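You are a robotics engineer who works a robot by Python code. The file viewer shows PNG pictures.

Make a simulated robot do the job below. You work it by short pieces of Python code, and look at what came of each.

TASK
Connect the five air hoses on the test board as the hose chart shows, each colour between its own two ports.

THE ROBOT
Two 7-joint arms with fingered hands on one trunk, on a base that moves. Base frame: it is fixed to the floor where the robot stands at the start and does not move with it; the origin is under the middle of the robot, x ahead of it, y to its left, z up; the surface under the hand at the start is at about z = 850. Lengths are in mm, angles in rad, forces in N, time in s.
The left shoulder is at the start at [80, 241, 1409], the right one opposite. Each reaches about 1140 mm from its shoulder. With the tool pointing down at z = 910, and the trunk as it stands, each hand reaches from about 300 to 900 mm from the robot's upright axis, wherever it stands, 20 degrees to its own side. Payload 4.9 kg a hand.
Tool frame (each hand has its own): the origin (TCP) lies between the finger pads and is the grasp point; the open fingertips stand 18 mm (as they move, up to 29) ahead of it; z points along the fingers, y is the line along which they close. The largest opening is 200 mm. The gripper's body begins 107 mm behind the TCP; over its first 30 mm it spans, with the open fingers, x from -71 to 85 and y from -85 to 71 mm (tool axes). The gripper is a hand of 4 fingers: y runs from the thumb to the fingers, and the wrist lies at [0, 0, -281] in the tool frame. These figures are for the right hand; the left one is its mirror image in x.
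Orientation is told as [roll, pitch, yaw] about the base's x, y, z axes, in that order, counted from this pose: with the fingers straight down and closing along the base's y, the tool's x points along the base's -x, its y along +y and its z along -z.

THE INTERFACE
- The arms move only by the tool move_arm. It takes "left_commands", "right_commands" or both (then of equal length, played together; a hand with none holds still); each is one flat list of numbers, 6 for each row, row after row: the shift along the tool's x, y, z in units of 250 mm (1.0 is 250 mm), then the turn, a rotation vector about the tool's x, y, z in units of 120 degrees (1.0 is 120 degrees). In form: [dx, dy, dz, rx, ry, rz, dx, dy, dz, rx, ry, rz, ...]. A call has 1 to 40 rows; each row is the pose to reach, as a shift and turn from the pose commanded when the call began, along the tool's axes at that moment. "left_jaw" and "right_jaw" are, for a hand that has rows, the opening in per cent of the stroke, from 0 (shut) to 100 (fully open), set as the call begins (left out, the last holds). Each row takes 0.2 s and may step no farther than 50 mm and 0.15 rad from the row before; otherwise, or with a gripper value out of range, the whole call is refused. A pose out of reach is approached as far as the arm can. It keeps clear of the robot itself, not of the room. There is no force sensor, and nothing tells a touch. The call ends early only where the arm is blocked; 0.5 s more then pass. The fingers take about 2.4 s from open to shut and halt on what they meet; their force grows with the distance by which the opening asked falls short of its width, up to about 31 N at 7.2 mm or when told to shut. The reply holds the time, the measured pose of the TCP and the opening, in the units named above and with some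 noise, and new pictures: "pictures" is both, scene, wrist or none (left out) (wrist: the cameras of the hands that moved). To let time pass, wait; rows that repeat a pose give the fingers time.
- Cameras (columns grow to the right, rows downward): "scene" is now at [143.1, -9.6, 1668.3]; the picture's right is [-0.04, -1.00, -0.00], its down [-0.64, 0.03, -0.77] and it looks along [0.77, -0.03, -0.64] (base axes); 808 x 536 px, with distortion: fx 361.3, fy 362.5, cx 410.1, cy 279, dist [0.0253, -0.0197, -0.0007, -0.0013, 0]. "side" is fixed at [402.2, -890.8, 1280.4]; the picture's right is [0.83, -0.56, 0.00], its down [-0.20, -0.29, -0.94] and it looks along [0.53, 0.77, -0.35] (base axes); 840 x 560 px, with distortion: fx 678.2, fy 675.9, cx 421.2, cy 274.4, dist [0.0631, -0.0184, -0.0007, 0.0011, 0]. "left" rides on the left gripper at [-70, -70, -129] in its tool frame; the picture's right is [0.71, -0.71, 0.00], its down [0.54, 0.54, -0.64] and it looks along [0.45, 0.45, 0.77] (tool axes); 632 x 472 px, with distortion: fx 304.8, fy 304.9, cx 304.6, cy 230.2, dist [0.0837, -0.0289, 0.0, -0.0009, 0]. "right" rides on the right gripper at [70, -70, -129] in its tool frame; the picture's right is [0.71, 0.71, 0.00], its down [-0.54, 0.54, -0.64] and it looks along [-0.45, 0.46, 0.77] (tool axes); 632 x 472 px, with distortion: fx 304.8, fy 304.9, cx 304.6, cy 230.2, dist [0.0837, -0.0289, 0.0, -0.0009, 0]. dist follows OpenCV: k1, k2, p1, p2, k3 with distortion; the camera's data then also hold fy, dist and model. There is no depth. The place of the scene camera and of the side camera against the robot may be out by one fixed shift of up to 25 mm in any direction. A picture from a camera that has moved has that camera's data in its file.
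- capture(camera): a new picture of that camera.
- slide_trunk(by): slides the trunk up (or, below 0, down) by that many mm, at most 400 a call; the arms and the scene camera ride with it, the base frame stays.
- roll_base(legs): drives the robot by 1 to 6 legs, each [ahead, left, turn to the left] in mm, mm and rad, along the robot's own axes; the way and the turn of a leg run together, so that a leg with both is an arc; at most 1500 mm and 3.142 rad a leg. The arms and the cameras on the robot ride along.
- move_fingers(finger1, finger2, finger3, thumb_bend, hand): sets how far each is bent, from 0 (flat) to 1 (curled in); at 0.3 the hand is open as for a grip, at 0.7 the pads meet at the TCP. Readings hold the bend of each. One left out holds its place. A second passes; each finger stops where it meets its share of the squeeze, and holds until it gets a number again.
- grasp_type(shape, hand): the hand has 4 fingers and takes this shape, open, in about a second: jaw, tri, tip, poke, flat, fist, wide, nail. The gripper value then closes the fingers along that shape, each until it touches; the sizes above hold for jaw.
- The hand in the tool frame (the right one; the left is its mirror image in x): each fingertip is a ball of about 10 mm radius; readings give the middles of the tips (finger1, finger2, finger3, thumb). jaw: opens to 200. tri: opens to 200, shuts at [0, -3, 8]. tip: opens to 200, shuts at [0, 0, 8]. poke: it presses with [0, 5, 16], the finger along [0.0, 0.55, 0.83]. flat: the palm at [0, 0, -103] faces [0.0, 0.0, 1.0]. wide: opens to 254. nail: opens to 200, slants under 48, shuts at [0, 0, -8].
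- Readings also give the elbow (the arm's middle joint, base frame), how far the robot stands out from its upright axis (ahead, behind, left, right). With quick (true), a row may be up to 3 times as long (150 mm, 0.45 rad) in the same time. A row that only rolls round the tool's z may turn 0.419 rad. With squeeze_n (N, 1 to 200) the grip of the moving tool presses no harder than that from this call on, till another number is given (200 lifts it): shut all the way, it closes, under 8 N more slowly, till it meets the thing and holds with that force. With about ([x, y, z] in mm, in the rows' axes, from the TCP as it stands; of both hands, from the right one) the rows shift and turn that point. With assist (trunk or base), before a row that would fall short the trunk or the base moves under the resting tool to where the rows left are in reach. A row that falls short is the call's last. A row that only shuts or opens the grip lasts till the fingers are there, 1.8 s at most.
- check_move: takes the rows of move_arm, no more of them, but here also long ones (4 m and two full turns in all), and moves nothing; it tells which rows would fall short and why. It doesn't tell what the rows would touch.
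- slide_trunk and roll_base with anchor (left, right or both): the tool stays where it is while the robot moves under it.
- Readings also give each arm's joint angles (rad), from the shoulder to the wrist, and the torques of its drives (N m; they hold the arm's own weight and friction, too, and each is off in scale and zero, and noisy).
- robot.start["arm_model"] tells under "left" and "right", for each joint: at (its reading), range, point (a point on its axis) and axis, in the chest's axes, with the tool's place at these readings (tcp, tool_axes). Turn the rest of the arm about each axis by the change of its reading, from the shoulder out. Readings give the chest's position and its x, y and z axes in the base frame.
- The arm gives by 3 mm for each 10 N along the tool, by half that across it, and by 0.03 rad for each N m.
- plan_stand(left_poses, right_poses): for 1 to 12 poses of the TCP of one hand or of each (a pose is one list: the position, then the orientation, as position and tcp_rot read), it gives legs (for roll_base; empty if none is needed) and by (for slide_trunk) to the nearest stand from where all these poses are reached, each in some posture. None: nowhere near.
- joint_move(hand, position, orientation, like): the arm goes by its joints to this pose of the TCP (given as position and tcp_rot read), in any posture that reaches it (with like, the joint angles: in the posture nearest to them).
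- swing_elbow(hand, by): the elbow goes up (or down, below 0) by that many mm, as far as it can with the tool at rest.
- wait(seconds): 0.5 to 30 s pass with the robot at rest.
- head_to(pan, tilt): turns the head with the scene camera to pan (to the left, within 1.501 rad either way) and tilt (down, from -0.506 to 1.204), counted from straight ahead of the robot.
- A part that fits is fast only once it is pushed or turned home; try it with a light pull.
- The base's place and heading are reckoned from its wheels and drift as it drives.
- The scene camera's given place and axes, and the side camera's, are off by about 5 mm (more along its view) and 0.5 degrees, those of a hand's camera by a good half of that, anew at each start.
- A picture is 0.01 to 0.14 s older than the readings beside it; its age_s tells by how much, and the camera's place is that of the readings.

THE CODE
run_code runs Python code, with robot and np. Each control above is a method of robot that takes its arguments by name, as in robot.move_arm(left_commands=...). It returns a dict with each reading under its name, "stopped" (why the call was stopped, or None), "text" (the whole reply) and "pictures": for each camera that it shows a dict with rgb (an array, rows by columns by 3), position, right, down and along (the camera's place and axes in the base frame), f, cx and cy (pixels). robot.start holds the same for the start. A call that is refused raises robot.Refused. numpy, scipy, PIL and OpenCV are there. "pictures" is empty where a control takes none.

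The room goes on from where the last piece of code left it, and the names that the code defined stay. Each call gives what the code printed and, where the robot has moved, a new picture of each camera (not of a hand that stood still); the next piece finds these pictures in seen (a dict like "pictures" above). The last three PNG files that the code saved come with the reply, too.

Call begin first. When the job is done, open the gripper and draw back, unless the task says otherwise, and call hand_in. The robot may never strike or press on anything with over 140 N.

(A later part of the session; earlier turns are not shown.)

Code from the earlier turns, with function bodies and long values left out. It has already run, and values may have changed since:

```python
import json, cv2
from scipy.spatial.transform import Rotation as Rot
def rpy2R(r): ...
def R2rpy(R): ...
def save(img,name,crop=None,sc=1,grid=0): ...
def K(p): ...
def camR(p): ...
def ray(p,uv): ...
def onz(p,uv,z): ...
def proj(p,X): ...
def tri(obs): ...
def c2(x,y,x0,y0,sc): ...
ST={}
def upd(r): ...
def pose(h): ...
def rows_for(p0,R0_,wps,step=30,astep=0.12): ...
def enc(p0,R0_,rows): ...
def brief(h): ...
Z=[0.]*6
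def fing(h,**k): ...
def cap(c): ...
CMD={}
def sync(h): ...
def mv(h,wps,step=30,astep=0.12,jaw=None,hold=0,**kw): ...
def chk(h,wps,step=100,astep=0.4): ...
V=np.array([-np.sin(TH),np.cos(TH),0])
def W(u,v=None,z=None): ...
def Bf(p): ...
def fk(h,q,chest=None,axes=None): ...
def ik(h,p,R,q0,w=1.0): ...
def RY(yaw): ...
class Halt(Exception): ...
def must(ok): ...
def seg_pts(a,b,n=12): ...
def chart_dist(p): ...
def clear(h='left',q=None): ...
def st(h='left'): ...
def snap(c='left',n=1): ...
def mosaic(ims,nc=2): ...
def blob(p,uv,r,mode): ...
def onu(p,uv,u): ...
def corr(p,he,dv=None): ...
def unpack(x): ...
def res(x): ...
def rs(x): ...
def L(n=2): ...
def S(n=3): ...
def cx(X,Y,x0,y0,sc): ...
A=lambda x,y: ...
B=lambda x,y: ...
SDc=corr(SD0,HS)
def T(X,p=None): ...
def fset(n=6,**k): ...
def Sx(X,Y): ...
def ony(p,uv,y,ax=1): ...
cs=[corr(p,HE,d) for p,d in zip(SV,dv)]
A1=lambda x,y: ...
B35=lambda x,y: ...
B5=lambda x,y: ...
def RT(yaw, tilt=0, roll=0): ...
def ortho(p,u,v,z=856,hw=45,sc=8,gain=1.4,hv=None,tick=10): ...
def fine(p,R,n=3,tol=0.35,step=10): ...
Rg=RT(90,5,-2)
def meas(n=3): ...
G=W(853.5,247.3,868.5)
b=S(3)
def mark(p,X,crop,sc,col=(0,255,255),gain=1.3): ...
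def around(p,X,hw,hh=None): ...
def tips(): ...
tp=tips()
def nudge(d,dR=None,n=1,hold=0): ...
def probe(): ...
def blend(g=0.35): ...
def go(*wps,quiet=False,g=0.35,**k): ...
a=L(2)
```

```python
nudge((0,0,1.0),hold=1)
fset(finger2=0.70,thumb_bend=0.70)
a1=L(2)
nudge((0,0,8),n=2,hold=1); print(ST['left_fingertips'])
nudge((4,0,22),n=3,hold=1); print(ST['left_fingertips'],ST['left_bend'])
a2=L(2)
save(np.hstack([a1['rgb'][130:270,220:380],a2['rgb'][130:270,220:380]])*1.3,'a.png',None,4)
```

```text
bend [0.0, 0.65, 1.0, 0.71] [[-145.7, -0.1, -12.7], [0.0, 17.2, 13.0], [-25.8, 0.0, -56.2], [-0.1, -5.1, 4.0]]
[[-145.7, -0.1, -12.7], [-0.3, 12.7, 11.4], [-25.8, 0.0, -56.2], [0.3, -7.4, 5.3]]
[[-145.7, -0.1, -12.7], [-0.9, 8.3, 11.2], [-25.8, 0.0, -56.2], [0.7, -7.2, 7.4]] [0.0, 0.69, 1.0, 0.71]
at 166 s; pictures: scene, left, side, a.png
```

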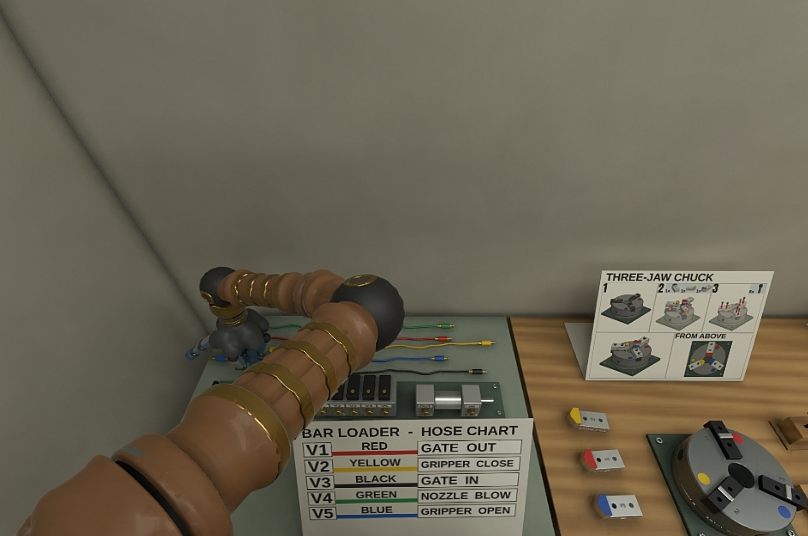

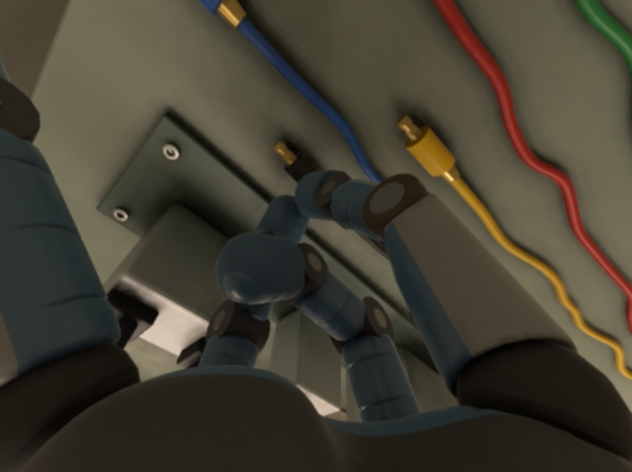

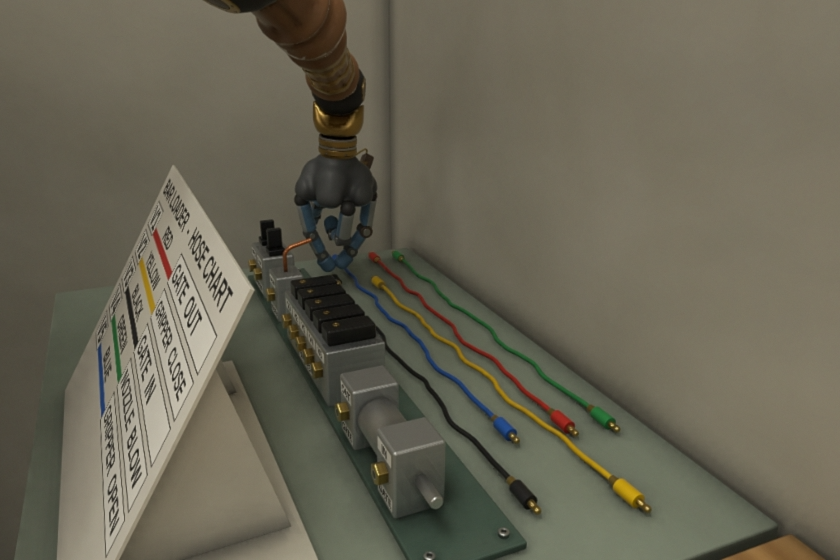

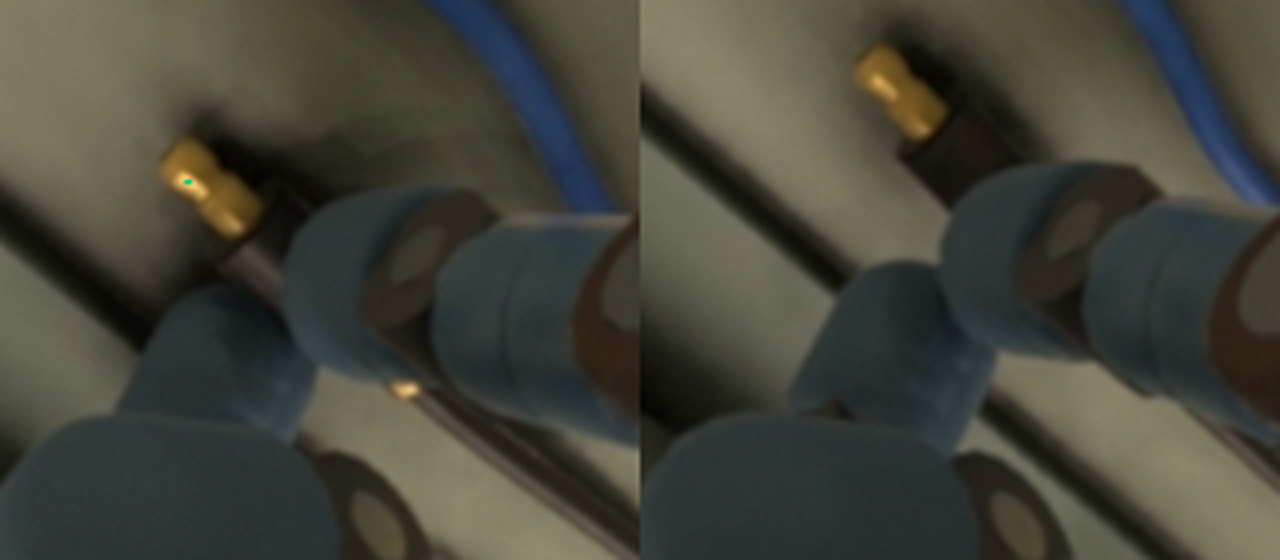

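```python
print(ony(a,cx(347,366,200,100,5),0.7), T(W(853.4,272.7,857.2),a))
go(((870,247,1020),Rg))
fset(finger2=0.55,thumb_bend=0.55)
upd(robot.grasp_type(shape='tip',hand='left')); upd(robot.wait(seconds=2.5))
def jaw(j,hold=1,**k):
    r=upd(robot.move_arm(left_commands=Z*hold,left_jaw=j,**k)); print('w',r['left_gripper_width'],r['left_bend'],r['left_fingertips']); return r
jaw(11,12)
Rg=RT(90,4,-1)
go(((855,247.3,930),Rg),((854,247.3,900),Rg),step=15)
a=L(3); save(ortho(a,853,248,857,hw=40,hv=40),'a.png')
```

```text
[-25.072   0.7    12.502] [-23.897   0.615  13.436]
uvz [ 870.9  248.5 1018.6] rpy [ 1.9 -5.  89.7] q [-0.56  1.37  1.81  1.66 -1.41 -1.29  2.  ] elb [ 682. -125. 1396.] {'fore': 227, 'upper': 220, 'wrist': 291, 'palm': 257, 'cam': 402} t 167.3
bend [0.0, 0.55, 1.0, 0.55] [[-145.7, -0.1, -12.7], [1.0, 47.4, 8.1], [-25.8, 0.0, -56.2], [-0.3, -47.5, 8.4]]
w 22.5 [0.0, 0.66, 0.0, 0.65] [[-145.4, 0.2, -12.2], [-0.2, 20.7, 7.9], [145.4, -0.1, -11.9], [-0.2, -21.5, 7.4]]
uvz [853.1 247.6 900.5] rpy [ 1.1 -4.1 90.2] q [-0.53  1.23  1.93  1.56 -1.26 -1.17  2.01] elb [ 668. -110. 1335.] {'fore': 149, 'upper': 156, 'wrist': 269, 'palm': 254, 'cam': 396} t 181.9
at 182 s; pictures: scene, left, side, a.png
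```

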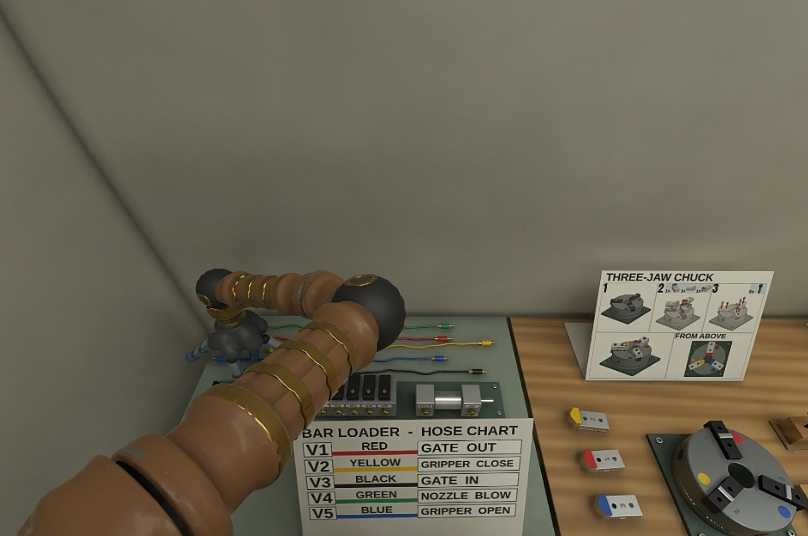

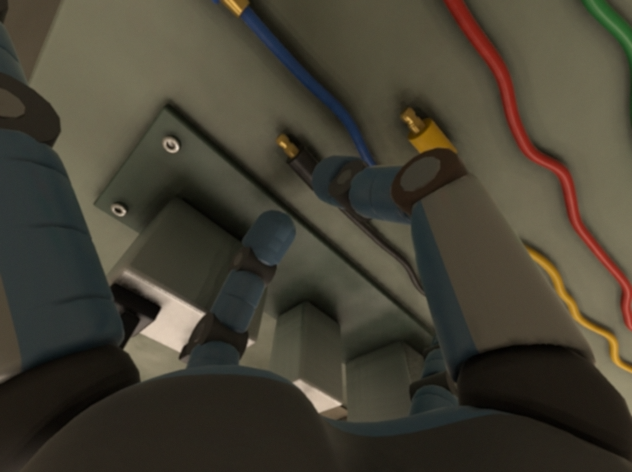

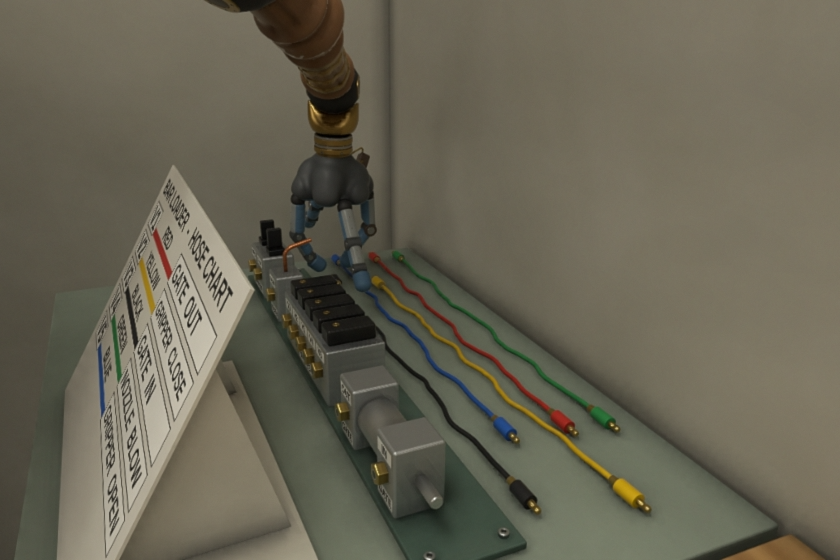

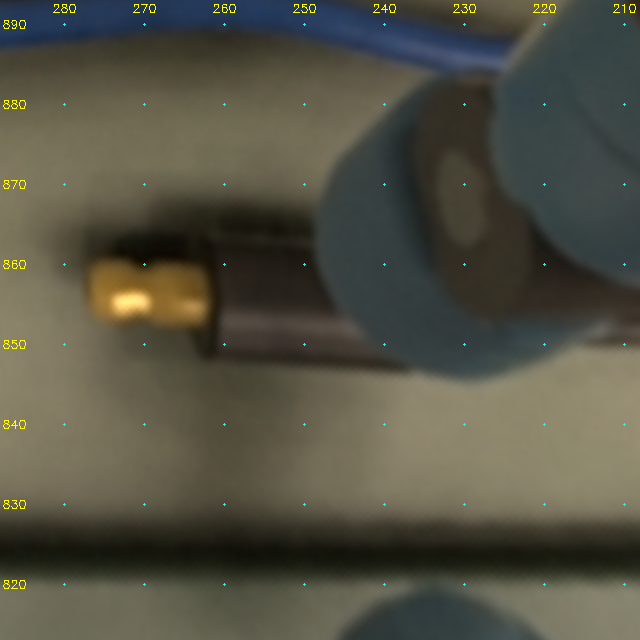

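```python
Rg=RT(84,3,-1)
go(((855,247.5,885),Rg),((855,247.5,873),Rg),step=8)
def shift(p,q,crop):
    x0,y0,x1,y1=crop; A_=p['rgb'][y0:y1,x0:x1].mean(2).astype(np.float32);B_=q['rgb'].mean(2).astype(np.float32)
    M=np.array([[1,0,x0],[0,1,y0]],np.float32)
    try: _,M=cv2.findTransformECC(A_,B_,M,cv2.MOTION_TRANSLATION,(3,60,1e-5),None,3)
    except Exception as e: return np.array([np.nan]*2)
    return M[:,2]-[x0,y0]
prev=L(2)
for i in range(7):
    nudge((0,0,-1),hold=1); cur=L(2)
    print(Bf(CMD['left'][0]).round(1),Bf(pose('left')[0]).round(1),ST['left_fingertips'][1],ST['left_fingertips'][3],shift(prev,cur,(120,140,190,200)).round(2)); prev=cur
a=cur; save(a,'a.png',(200,100,420,280),5,20)
```

```text
uvz [854.3 247.4 874.9] rpy [ 1.2 -3.2 84.1] q [-0.51  1.19  1.95  1.5  -1.23 -1.15  1.91] elb [ 664.  -97. 1320.] {'fore': 133, 'upper': 141, 'wrist': 270, 'palm': 264, 'cam': 404} t 183.6
[854.8 247.5 872.7] [856.3 247.5 871.7] [-0.2, 20.7, 7.9] [-0.2, -21.5, 7.4] [-0.98  1.61]
[854.8 247.5 871.7] [856.3 247.6 871.3] [-0.2, 20.7, 7.9] [-0.2, -21.5, 7.4] [-0.08  0.48]
[854.8 247.5 870.7] [855.4 248.2 871. ] [-0.2, 20.7, 7.9] [-0.2, -21.5, 7.4] [-0.69  1.66]
[854.8 247.5 869.7] [855.7 247.  869.7] [-0.2, 20.7, 7.9] [-0.2, -21.5, 7.4] [-1.82 -0.59]
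[854.8 247.5 868.7] [856.  246.9 869.3] [-0.2, 20.7, 7.9] [-0.5, -19.5, 7.2] [-0.65  0.75]
[854.8 247.5 867.7] [856.  246.9 869.4] [-0.6, 19.6, 7.5] [-0.5, -19.5, 7.2] [-0.17  0.1 ]
[854.8 247.5 866.7] [856.7 246.6 869.9] [0.0, 20.9, 8.2] [-0.5, -19.5, 7.2] [-0.45  0.58]
at 188 s; pictures: scene, left, side, a.png
```

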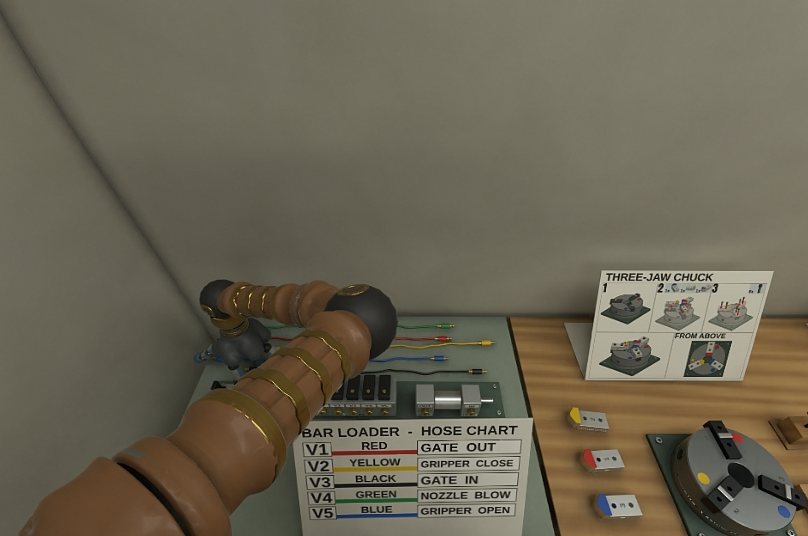

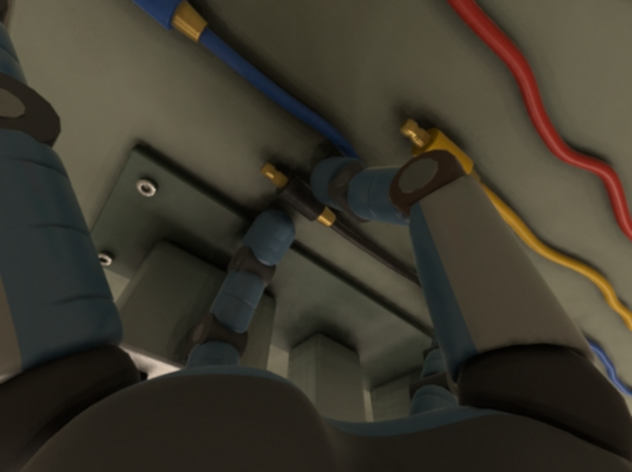

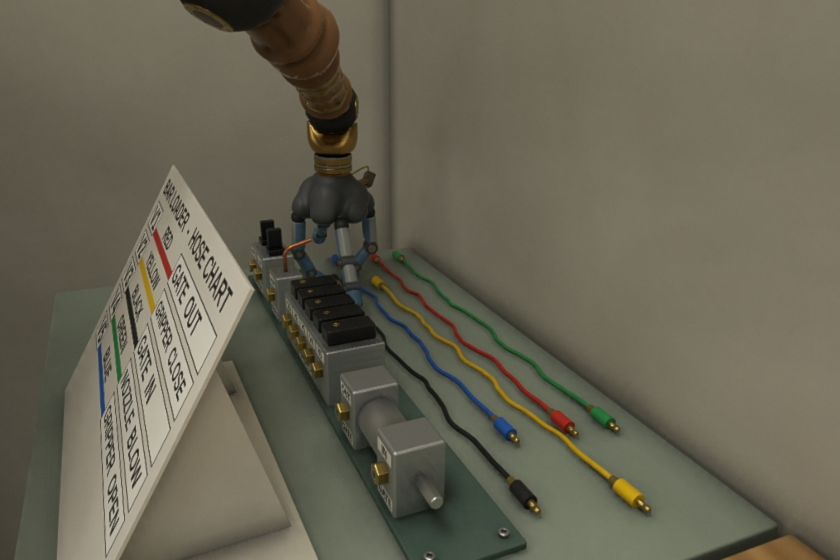

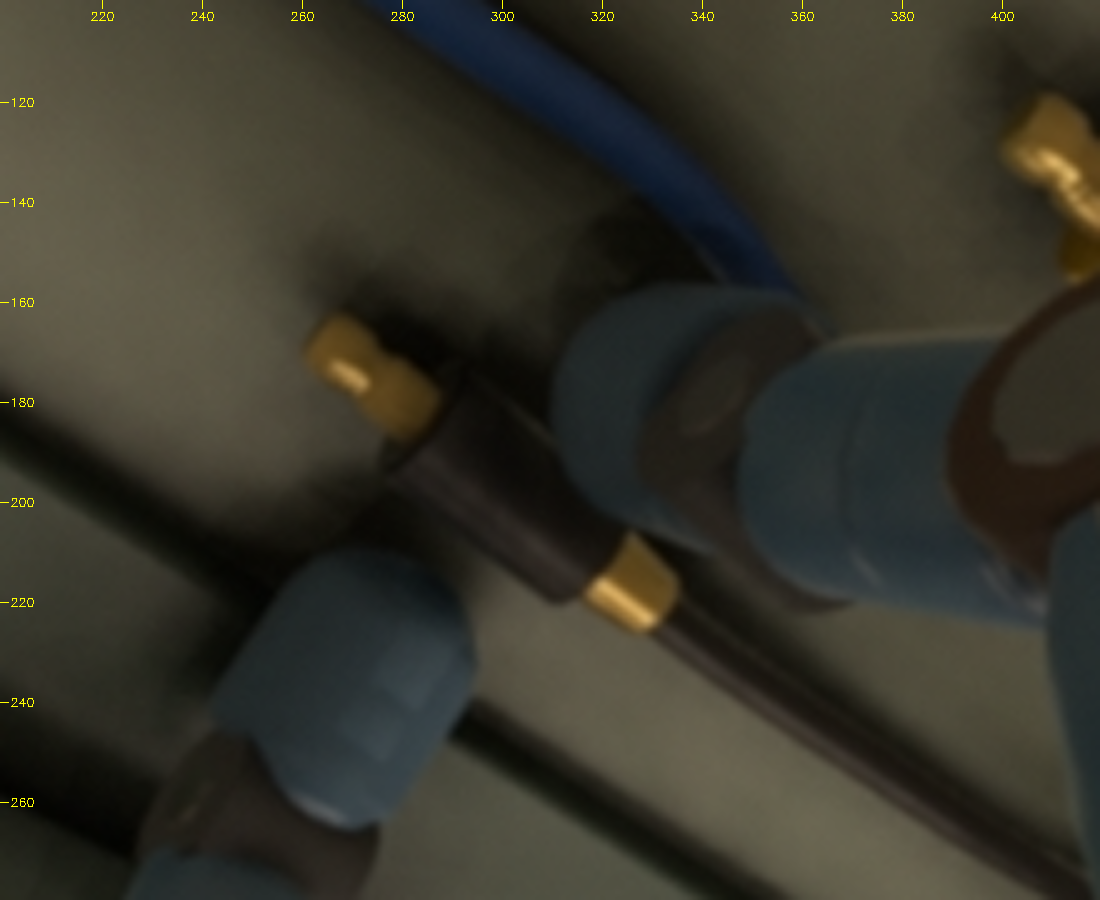

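```python
nudge((0,0,2.0),hold=1)
jaw(0,6,squeeze_n=12)
print(Bf(pose('left')[0]))
a1=L(2)
nudge((0,0,8),n=2,hold=1); print(ST['left_fingertips'])
nudge((4,0,22),n=3,hold=1); print(ST['left_fingertips'],ST['left_bend'])
a2=L(2)
def br(a,g=1.3): return np.clip(a*g,0,255)
save(br(np.hstack([a1['rgb'][130:270,220:380],a2['rgb'][130:270,220:380]])),'a.png',None,4)
```

```text
w 11.0 [0.16, 0.69, 0.16, 0.68] [[-127.5, -0.2, 0.6], [-0.4, 14.2, 6.7], [128.0, -0.3, 1.4], [-0.2, -13.9, 7.2]]
[854.335 248.282 870.   ]
[[-127.5, -0.2, 0.6], [-0.4, 14.2, 6.7], [127.4, 0.2, 1.0], [-0.2, -13.9, 7.2]]
[[-127.5, -0.2, 0.6], [-0.4, 14.2, 6.7], [127.4, 0.2, 1.0], [-0.2, -13.9, 7.2]] [0.16, 0.69, 0.17, 0.68]
at 193 s; pictures: scene, left, side, a.png
```

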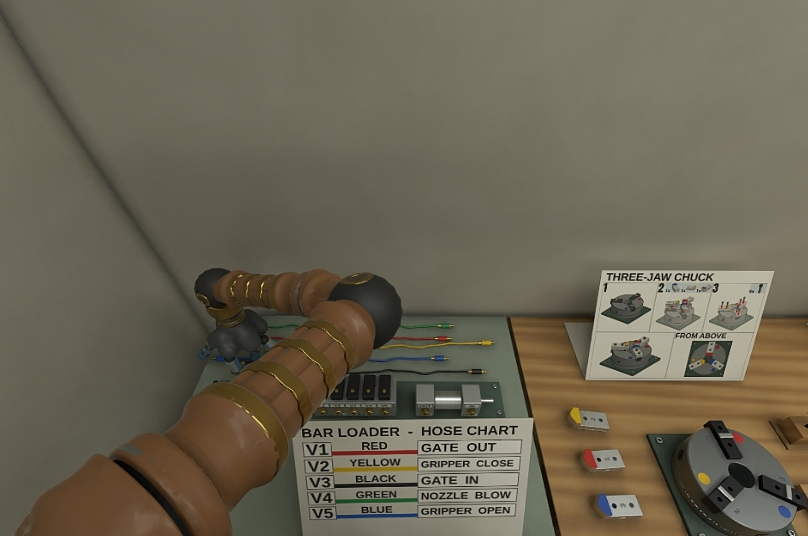

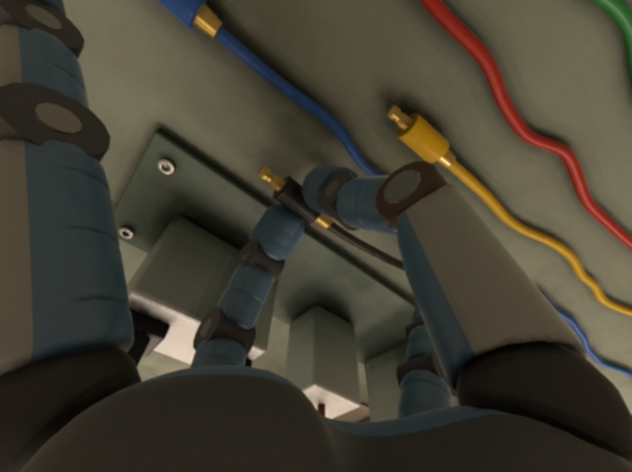

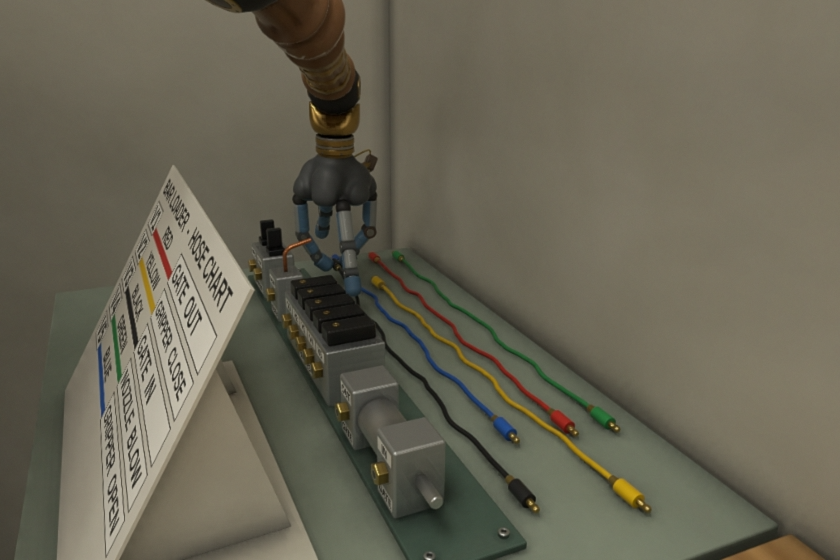

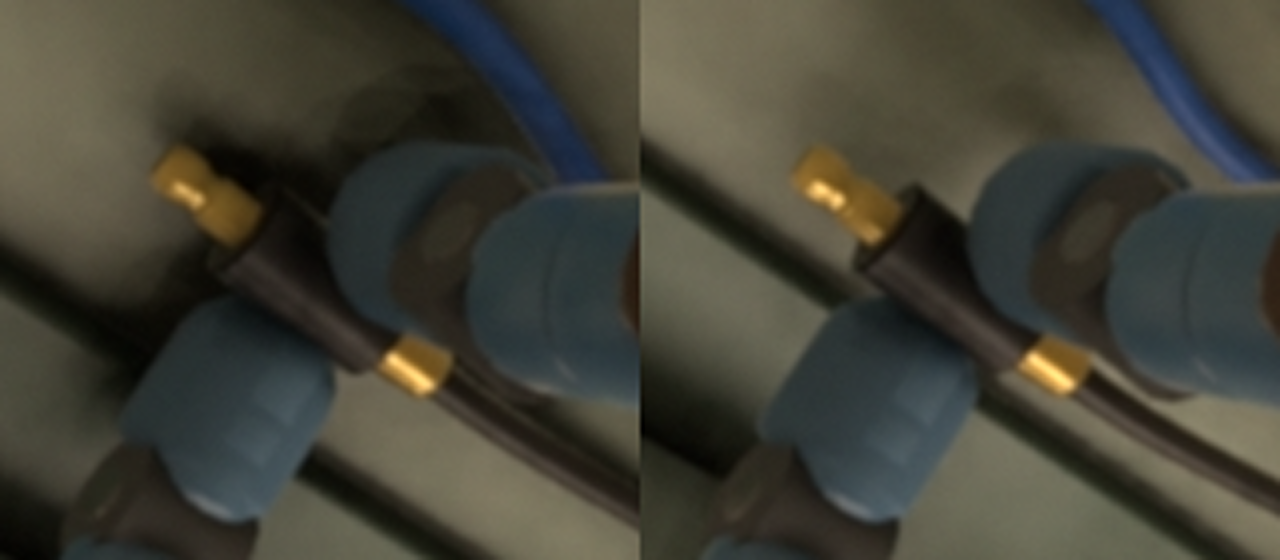

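```python
fset(finger1=0.0,finger3=0.0)
a3=L(2)
go(((865,235,940),Rg),((870,200,1000),RT(70,3)),step=15)
a4=L(2); print(ST['left_fingertips'])
save(br(np.hstack([a3['rgb'][130:270,220:380],a4['rgb'][130:270,220:380]])),'a.png',None,4)
```

```text
bend [0.12, 0.69, 0.13, 0.68] [[-133.9, -0.5, -2.6], [-0.4, 14.2, 6.7], [132.6, 0.2, -2.3], [-0.2, -13.9, 7.2]]
uvz [ 868.7  199.  1000. ] rpy [-0.1 -3.1 69.8] q [-0.64  1.34  1.84  1.72 -1.29 -1.29  1.65] elb [ 656. -160. 1382.] {'fore': 204, 'upper': 202, 'wrist': 255, 'palm': 223, 'cam': 368} t 196.6
[[-133.9, -0.5, -2.6], [-0.4, 14.2, 6.7], [132.6, 0.2, -2.3], [-0.2, -13.9, 7.2]]
at 197 s; pictures: scene, left, side, a.png
```

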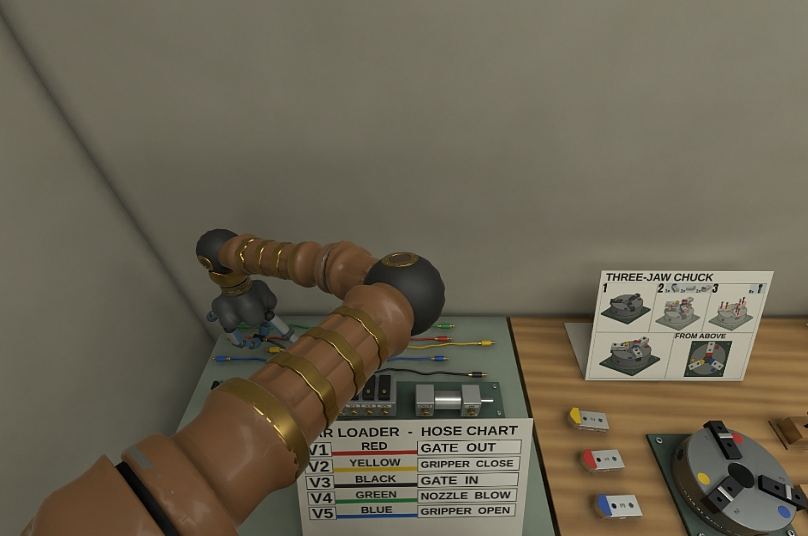

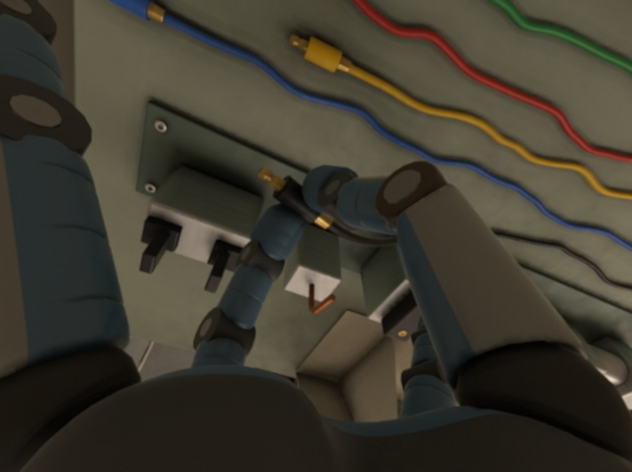

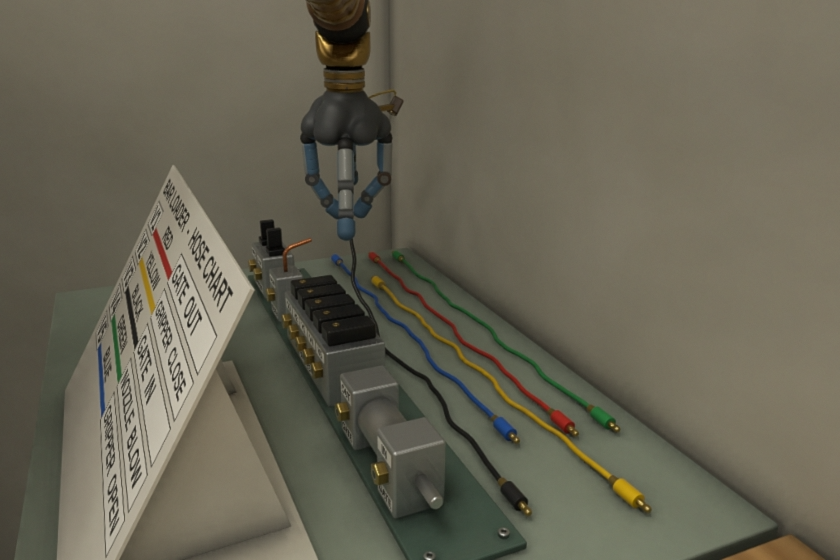

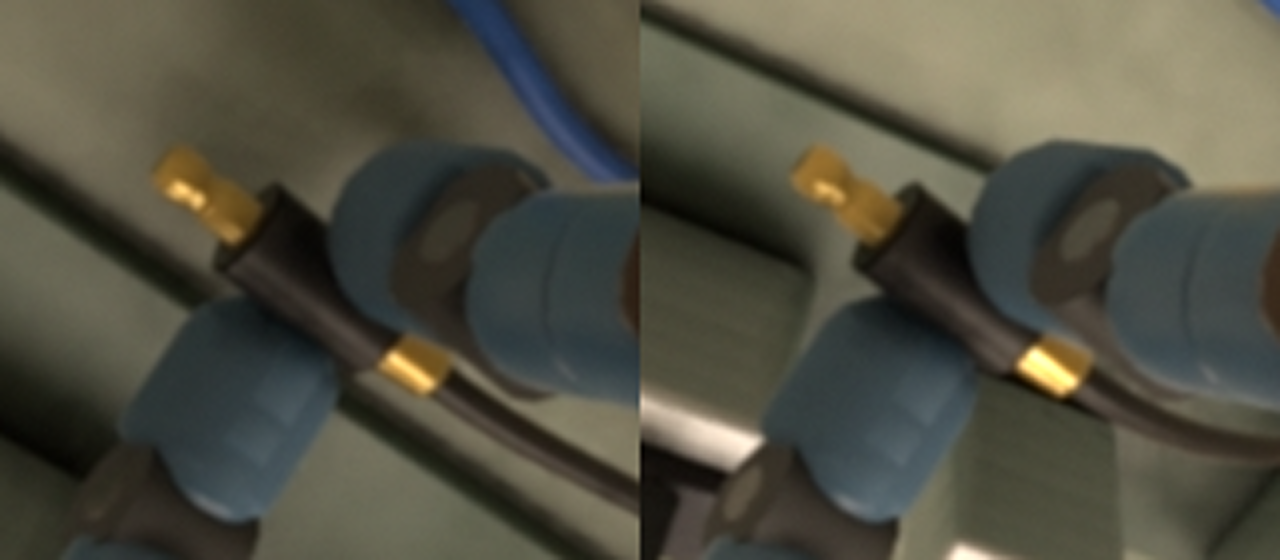

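```python
fset(finger1=0.0)
fset(finger3=0.0)
print(ST['text'][:900])
```

```text
bend [0.0, 0.69, 0.02, 0.68] [[-140.2, 0.3, -6.9], [-0.4, 14.2, 6.7], [138.9, -0.3, -7.2], [-0.2, -13.9, 7.2]]
bend [0.0, 0.69, 0.0, 0.68] [[-140.7, 0.4, -9.1], [-0.4, 14.2, 6.7], [143.5, -0.2, -10.6], [-0.2, -13.9, 7.2]]
clock: 201.3
left_position: [890.3, 47.1, 999.3]
left_tcp_rot: [-0.001, -0.052, 1.044]
left_gripper_width: 127.8
left_shape: fingers
left_bend: [0.0, 0.69, 0.0, 0.68]
left_fingertips: [[-140.7, 0.4, -9.1], [-0.4, 14.2, 6.7], [143.5, -0.2, -10.6], [-0.2, -13.9, 7.2]]
left_joint angles: [-0.642, 1.335, 1.84, 1.716, -1.293, -1.295, 1.648]
left_joint torques: [-0.64, 29.18, -12.39, 1.45, -0.18, 0.0, 0.16]
left_elbow: [618.1, -267.0, 1384.1]
right_position: [420.2, -810.2, 1491.8]
right_tcp_rot: [0.004, 0.005, 0.912]
right_gripper_width: 61.4
right_shape: jaw
right_bend: [0.58, 0.58, 0.58, 0.58]
right_fingertips: [[40.8, -0.1, 7.9], [-0.4, 39.7, 8.0], [-40.3, 0.1, 7.6], [0.5, -40.0, 8.0]]
right_joint angles: [1.847, 1.705, -0.937, 2.136, 2.058, -2.011, -2.206]
right_joint torques: [-1.93, 36.51, 10.7, -3.06, 0.13, -0.11, -0.23]
right_elbow: [51.7, -871.6, 1583.4]
trunk travel left (down, up):
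at 201 s; pictures: scene, left, side
```

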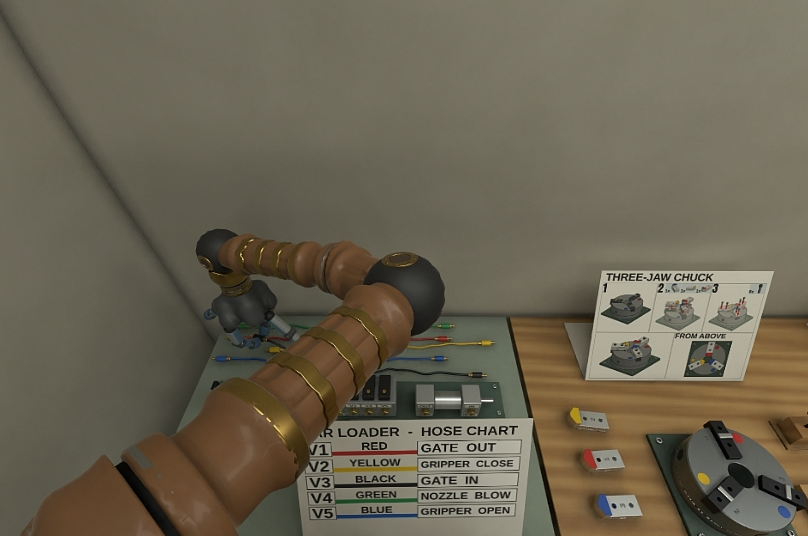

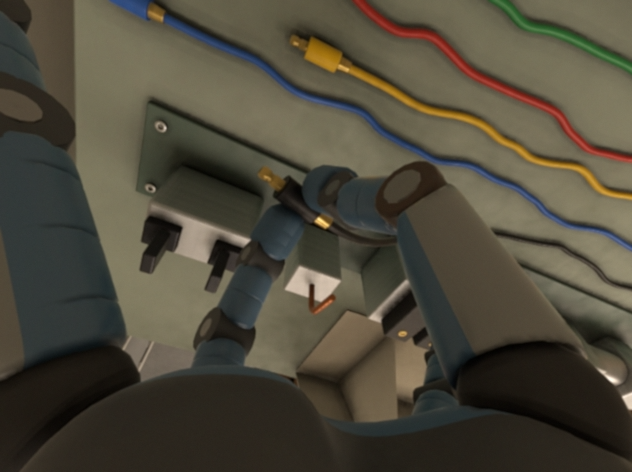

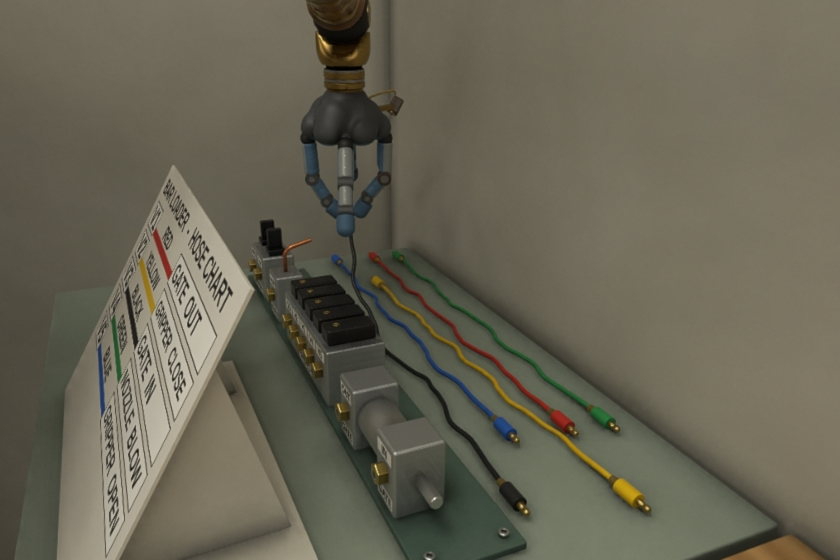

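```python
def onv(p,uv,v):
    o,d=ray(p,uv); return o+d*(v-o@V)/(d@V)
save(np.hstack([br(cs[10]['rgb'][180:420,230:400]),br(cs[11]['rgb'][150:390,120:290]),br(cs[9]['rgb'][160:400,330:500])]),'a.png',None,2.5)
print('foot',Bf(tri([(cs[10],(310,206)),(cs[11],(231,183)),(cs[9],(370,181))])[0]))
for uv in ((310,206),(311,290)): print(Bf(onz(cs[10],uv,854)))
for uv in ((231,183),(160,320)): print(Bf(onv(cs[11],uv,-46)))
for uv in ((370,181),(452,318)): print(Bf(onv(cs[9],uv,-46)))
print('rib R',Bf(tri([(cs[10],(503,202)),(cs[11],(357,275))])[0]), Bf(onv(cs[11],(346,420),-297)), Bf(onv(SDc,(289,527),-297)),Bf(onv(SDc,(217,372),-297)))
print('chart TR',Bf(onv(SDc,(253,291),-378)),'TL',Bf(onv(SDc,(173.5,165),35)), Bf(onv(SDc,(122,555),-378)))
fset(finger1=0.0);fset(finger3=0.0)
```

```text
foot [638.4   -50.108 856.487]
[636.226 -49.539 854.   ]
[458.684 -53.018 854.   ]
[651.715 -46.    874.785]
[ 604.416  -46.    1038.56 ]
[626.307 -46.    838.922]
[ 535.193  -46.    1004.163]
rib R [ 641.637 -300.639  854.108] [ 593.182 -297.    1050.088] [ 641.953 -297.     848.134] [ 596.384 -297.    1016.53 ]
chart TR [ 616.932 -378.    1112.617] TL [ 608.389   35.    1116.223] [ 515.132 -378.     937.196]
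bend [0.0, 0.69, 0.0, 0.68] [[-140.7, 0.4, -9.1], [-0.4, 14.2, 6.7], [143.5, -0.2, -10.6], [-0.2, -13.9, 7.2]]
bend [0.0, 0.69, 0.0, 0.68] [[-140.7, 0.4, -9.1], [-0.4, 14.2, 6.7], [143.5, -0.2, -10.6], [-0.2, -13.9, 7.2]]
at 205 s; pictures: scene, side, a.png
```

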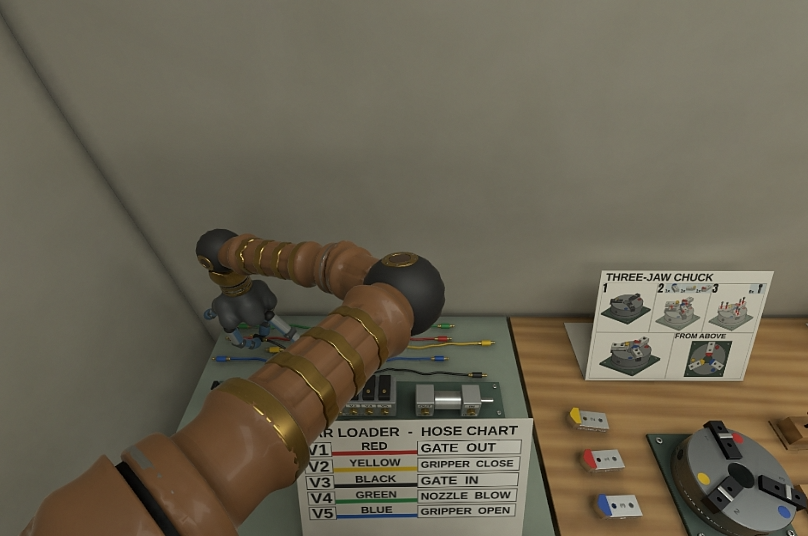

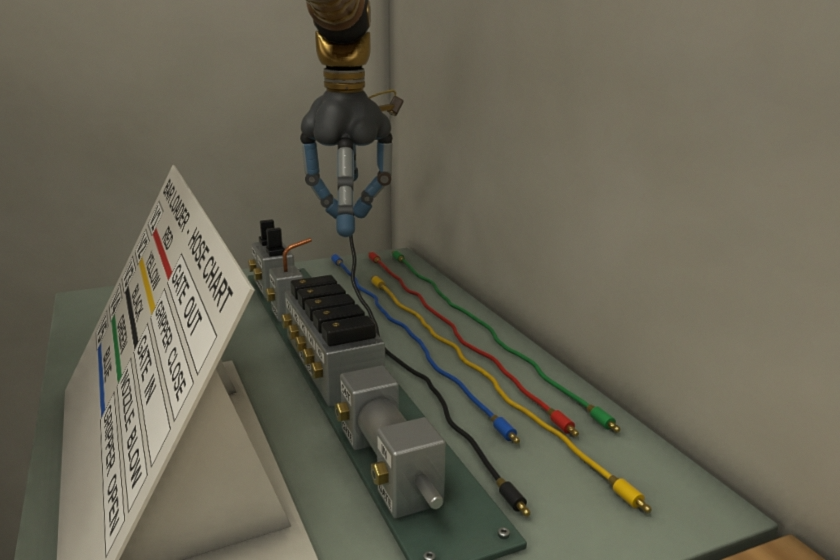

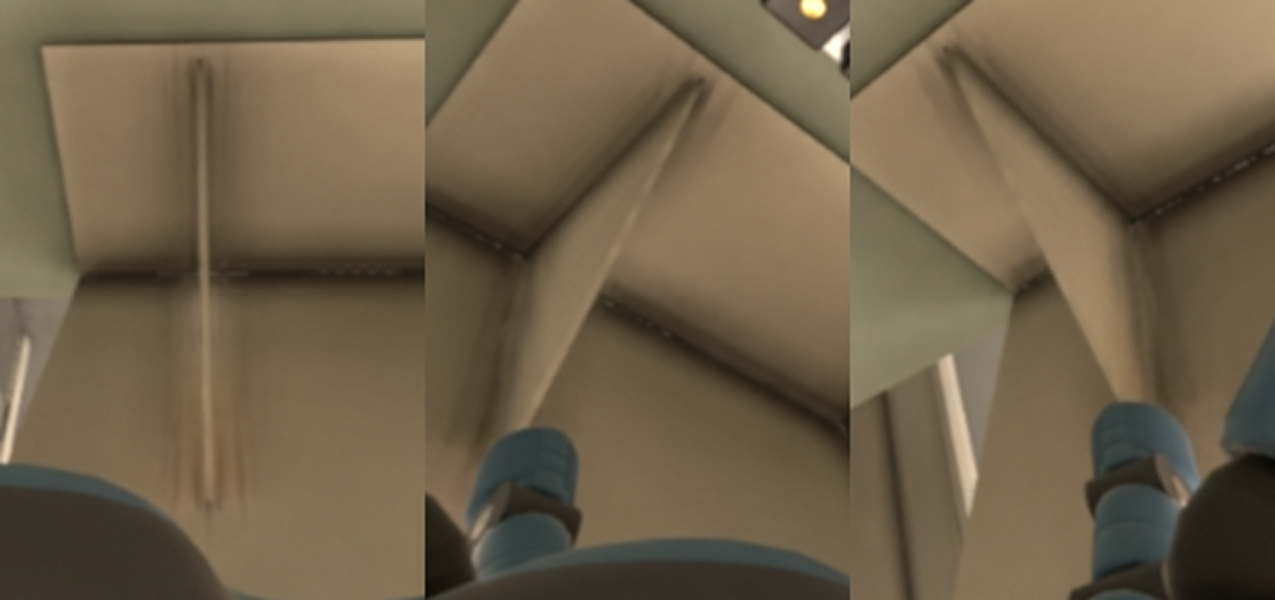

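```python
def chain(pts,r,nm,n=5):
    o=[]
    for i in range(len(pts)-1):
        for t in np.linspace(0,1,n): o.append((np.array(pts[i])*(1-t)+np.array(pts[i+1])*t,r[i]*(1-t)+r[i+1]*t,nm))
    return o
def handmodel(op=0,plug=True):
    H=chain([(-58,0,-109),(-100,0,-64),(-126,0,-31),(-141,0,-9)],[13,12.5,12,11],'f1')+chain([(58,0,-109),(101,0,-65),(128,0,-33),(143.5,0,-10.6)],[13,12.5,12,11],'f3')
    for sgn in (1,-1): H+=chain([(0,58*sgn,-109),(0,(56+op*.7)*sgn,-49),(0,(30+op)*sgn,-16),(0,(14+op)*sgn,7)],[13,12.5,12,10],'pinch')
    for a_ in np.arange(8)*np.pi/4: H.append((np.array([45*np.cos(a_),45*np.sin(a_),-132]),27,'palm'))
    H+=chain([(0,0,-165),(0,0,-205),(0,0,-245),(0,0,-281)],[36,36,40,50],'wrist'); H.append((np.array([-76,-76,-138.]),22,'cam'))
    if plug: H+=chain([(22,0,12.5),(-8,0,12.5)],[7,7],'plug')+chain([(-15,0,12.5),(-25,0,12.5)],[3.5,3.5],'nip')
    return np.array([h[0] for h in H],float),np.array([h[1] for h in H],float),[h[2] for h in H]
BOX={'valve':(729,797,-135,62,926.5),'sol':(735.5,792,-123,49,949),'cylIN':(728,776,-337,-296,926),'cylOUT':(728,776,-228,-186,926),'cyl':(732,772,-385,-228,915),'noz':(729,768,115,160,928),'grip':(730,776,207,297,930),'jaws':(738,768,215,290,942),'jawtop':(744,762,219,285,969),'plate':(727,823,-408,330,858)}
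def dseg(X,a,b):
    a=np.array(a,float);b=np.array(b,float);t=np.clip((X-a)@(b-a)/((b-a)@(b-a)),0,1);return np.linalg.norm(X-a-t[:,None]*(b-a),axis=1)
def envd(X):
    D={}
    for k,(u0,u1,v0,v1,z1) in BOX.items():
        d=np.c_[np.maximum(u0-X[:,0],X[:,0]-u1),np.maximum(v0-X[:,1],X[:,1]-v1),X[:,2]-z1]; D[k]=np.linalg.norm(np.maximum(d,0),axis=1)+np.minimum(d.max(1),0)
    D['tube']=np.minimum(dseg(X,(748,138,928),(750,138,956)),dseg(X,(750,138,956),(790,137,971)))-3
    uz=X[:,[0,2]]
    D['chart']=np.hypot(dseg(uz,(469,852),(619,1116)),np.maximum(0,np.maximum(-383-X[:,1],X[:,1]-37)))
    nrm=np.array([198,60.])/np.hypot(198,60); out=np.maximum((uz-[641,854])@nrm,X[:,2]-1055)
    for nm,v0 in (('ribL',-50.3),('ribR',-300.5)): D[nm]=np.hypot(np.maximum(out,0),np.maximum(np.abs(X[:,1]-v0)-2,0))
    D['wallB']=1083-X[:,0];D['wallL']=505-X[:,1]
    return D
def hclear(p,R,op=0,plug=True):
    P,r,nm=handmodel(op,plug); X=Bf(p+P@R.T); D=envd(X); o={}
    for k,d in D.items():
        for i,x in enumerate(d-r):
            key=nm[i]+'-'+k
            if x<o.get(key,1e9): o[key]=x
    return o
def pathclear(wps,op=0,plug=True,start=None,lim=12):
    p0,Ra=start or CMD['left']; worst=1e9
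    for x in wps:
        w=(W(x[0]),RY(x[1]) if np.isscalar(x[1]) else x[1]); o={}
        for p,R in rows_for(p0,Ra,[w],5,0.04):
            for k,d in hclear(p,R,op,plug).items(): o[k]=min(o.get(k,1e9),d)
        p0,Ra=w; worst=min(worst,min(o.values()))
        print(np.round(x[0],1),{k:round(float(d),1) for k,d in sorted(o.items(),key=lambda t:t[1]) if d<lim})
    return worst
Ri=RT(-2,3,-4); print(Bf(-Ri[:,2]),Bf(Ri[:,0]))
path1=[((860,0,1120),RT(50,3)),((820,-150,1140),RT(0,3)),((800,-160,1060),RT(0,3)),((745,-160,1010),RT(0,3)),((712,-160,965),RT(0,3))]
path2=[((770,-140,990),RT(0,3)),((770,-36,990),Ri),((720,-36,978),Ri),((700,-36,968),Ri),((692,-36,945),Ri),((686,-36,925),Ri),((684,-36,908),Ri),((704,-36,908),Ri)]
pathclear(path1+path2)
```

```text
[-0.055 -0.068  0.996] [-0.998  0.035 -0.052]
[ 860    0 1120] {}
[ 820 -150 1140] {}
[ 800 -160 1060] {}
[ 745 -160 1010] {}
[ 712 -160  965] {}
[ 770 -140  990] {}
[770 -36 990] {}
[720 -36 978] {'f3-ribL': 2.1, 'plug-sol': 11.2}
[700 -36 968] {'f3-ribL': -0.2, 'f3-chart': 6.0, 'palm-chart': 7.4, 'nip-sol': 8.0, 'plug-sol': 11.5}
[692 -36 945] {'f3-ribL': -1.1, 'f3-chart': 6.9, 'palm-chart': 8.3, 'nip-sol': 8.4, 'nip-valve': 10.0}
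[686 -36 925] {'f3-ribL': -2.3, 'nip-valve': 9.5, 'f1-sol': 10.5, 'f3-chart': 11.3}
[684 -36 908] {'f3-ribL': -3.6, 'f1-sol': -2.0, 'f1-valve': 8.6}
[704 -36 908] {'nip-valve': -4.1, 'f3-ribL': -2.7, 'f1-sol': 1.5, 'nip-sol': 2.4, 'plug-valve': 9.3, 'f1-valve': 11.8}
at 205 s; pictures: none, as the robot has not moved
```

```python
go(((860,215,900),RT(84,3)),step=15)
jaw(2,8,squeeze_n=14)
upd(robot.wait(seconds=1.5)); print(ST['left_fingertips'],ST['left_shape'])
a4=L(2)
save(br(np.hstack([a3['rgb'][130:270,220:380],a4['rgb'][130:270,220:380]])),'a.png',None,4)
```

```text
uvz [860.2 215.1 899.7] rpy [ 0.1 -3.2 83.9] q [-0.58  1.24  1.95  1.58 -1.23 -1.16  1.91] elb [ 658. -125. 1339.] {'fore': 147, 'upper': 157, 'wrist': 253, 'palm': 241, 'cam': 382} t 206.4
w 10.3 [0.26, 0.69, 0.26, 0.68] [[-115.9, 0.2, 6.7], [-0.4, 14.2, 6.7], [115.6, 0.4, 6.0], [-0.6, -12.6, 7.1]]
[[-115.9, 0.2, 6.7], [-0.4, 14.2, 6.7], [115.6, 0.4, 6.0], [-0.6, -12.6, 7.1]] tip
at 210 s; pictures: scene, left, side, a.png
```

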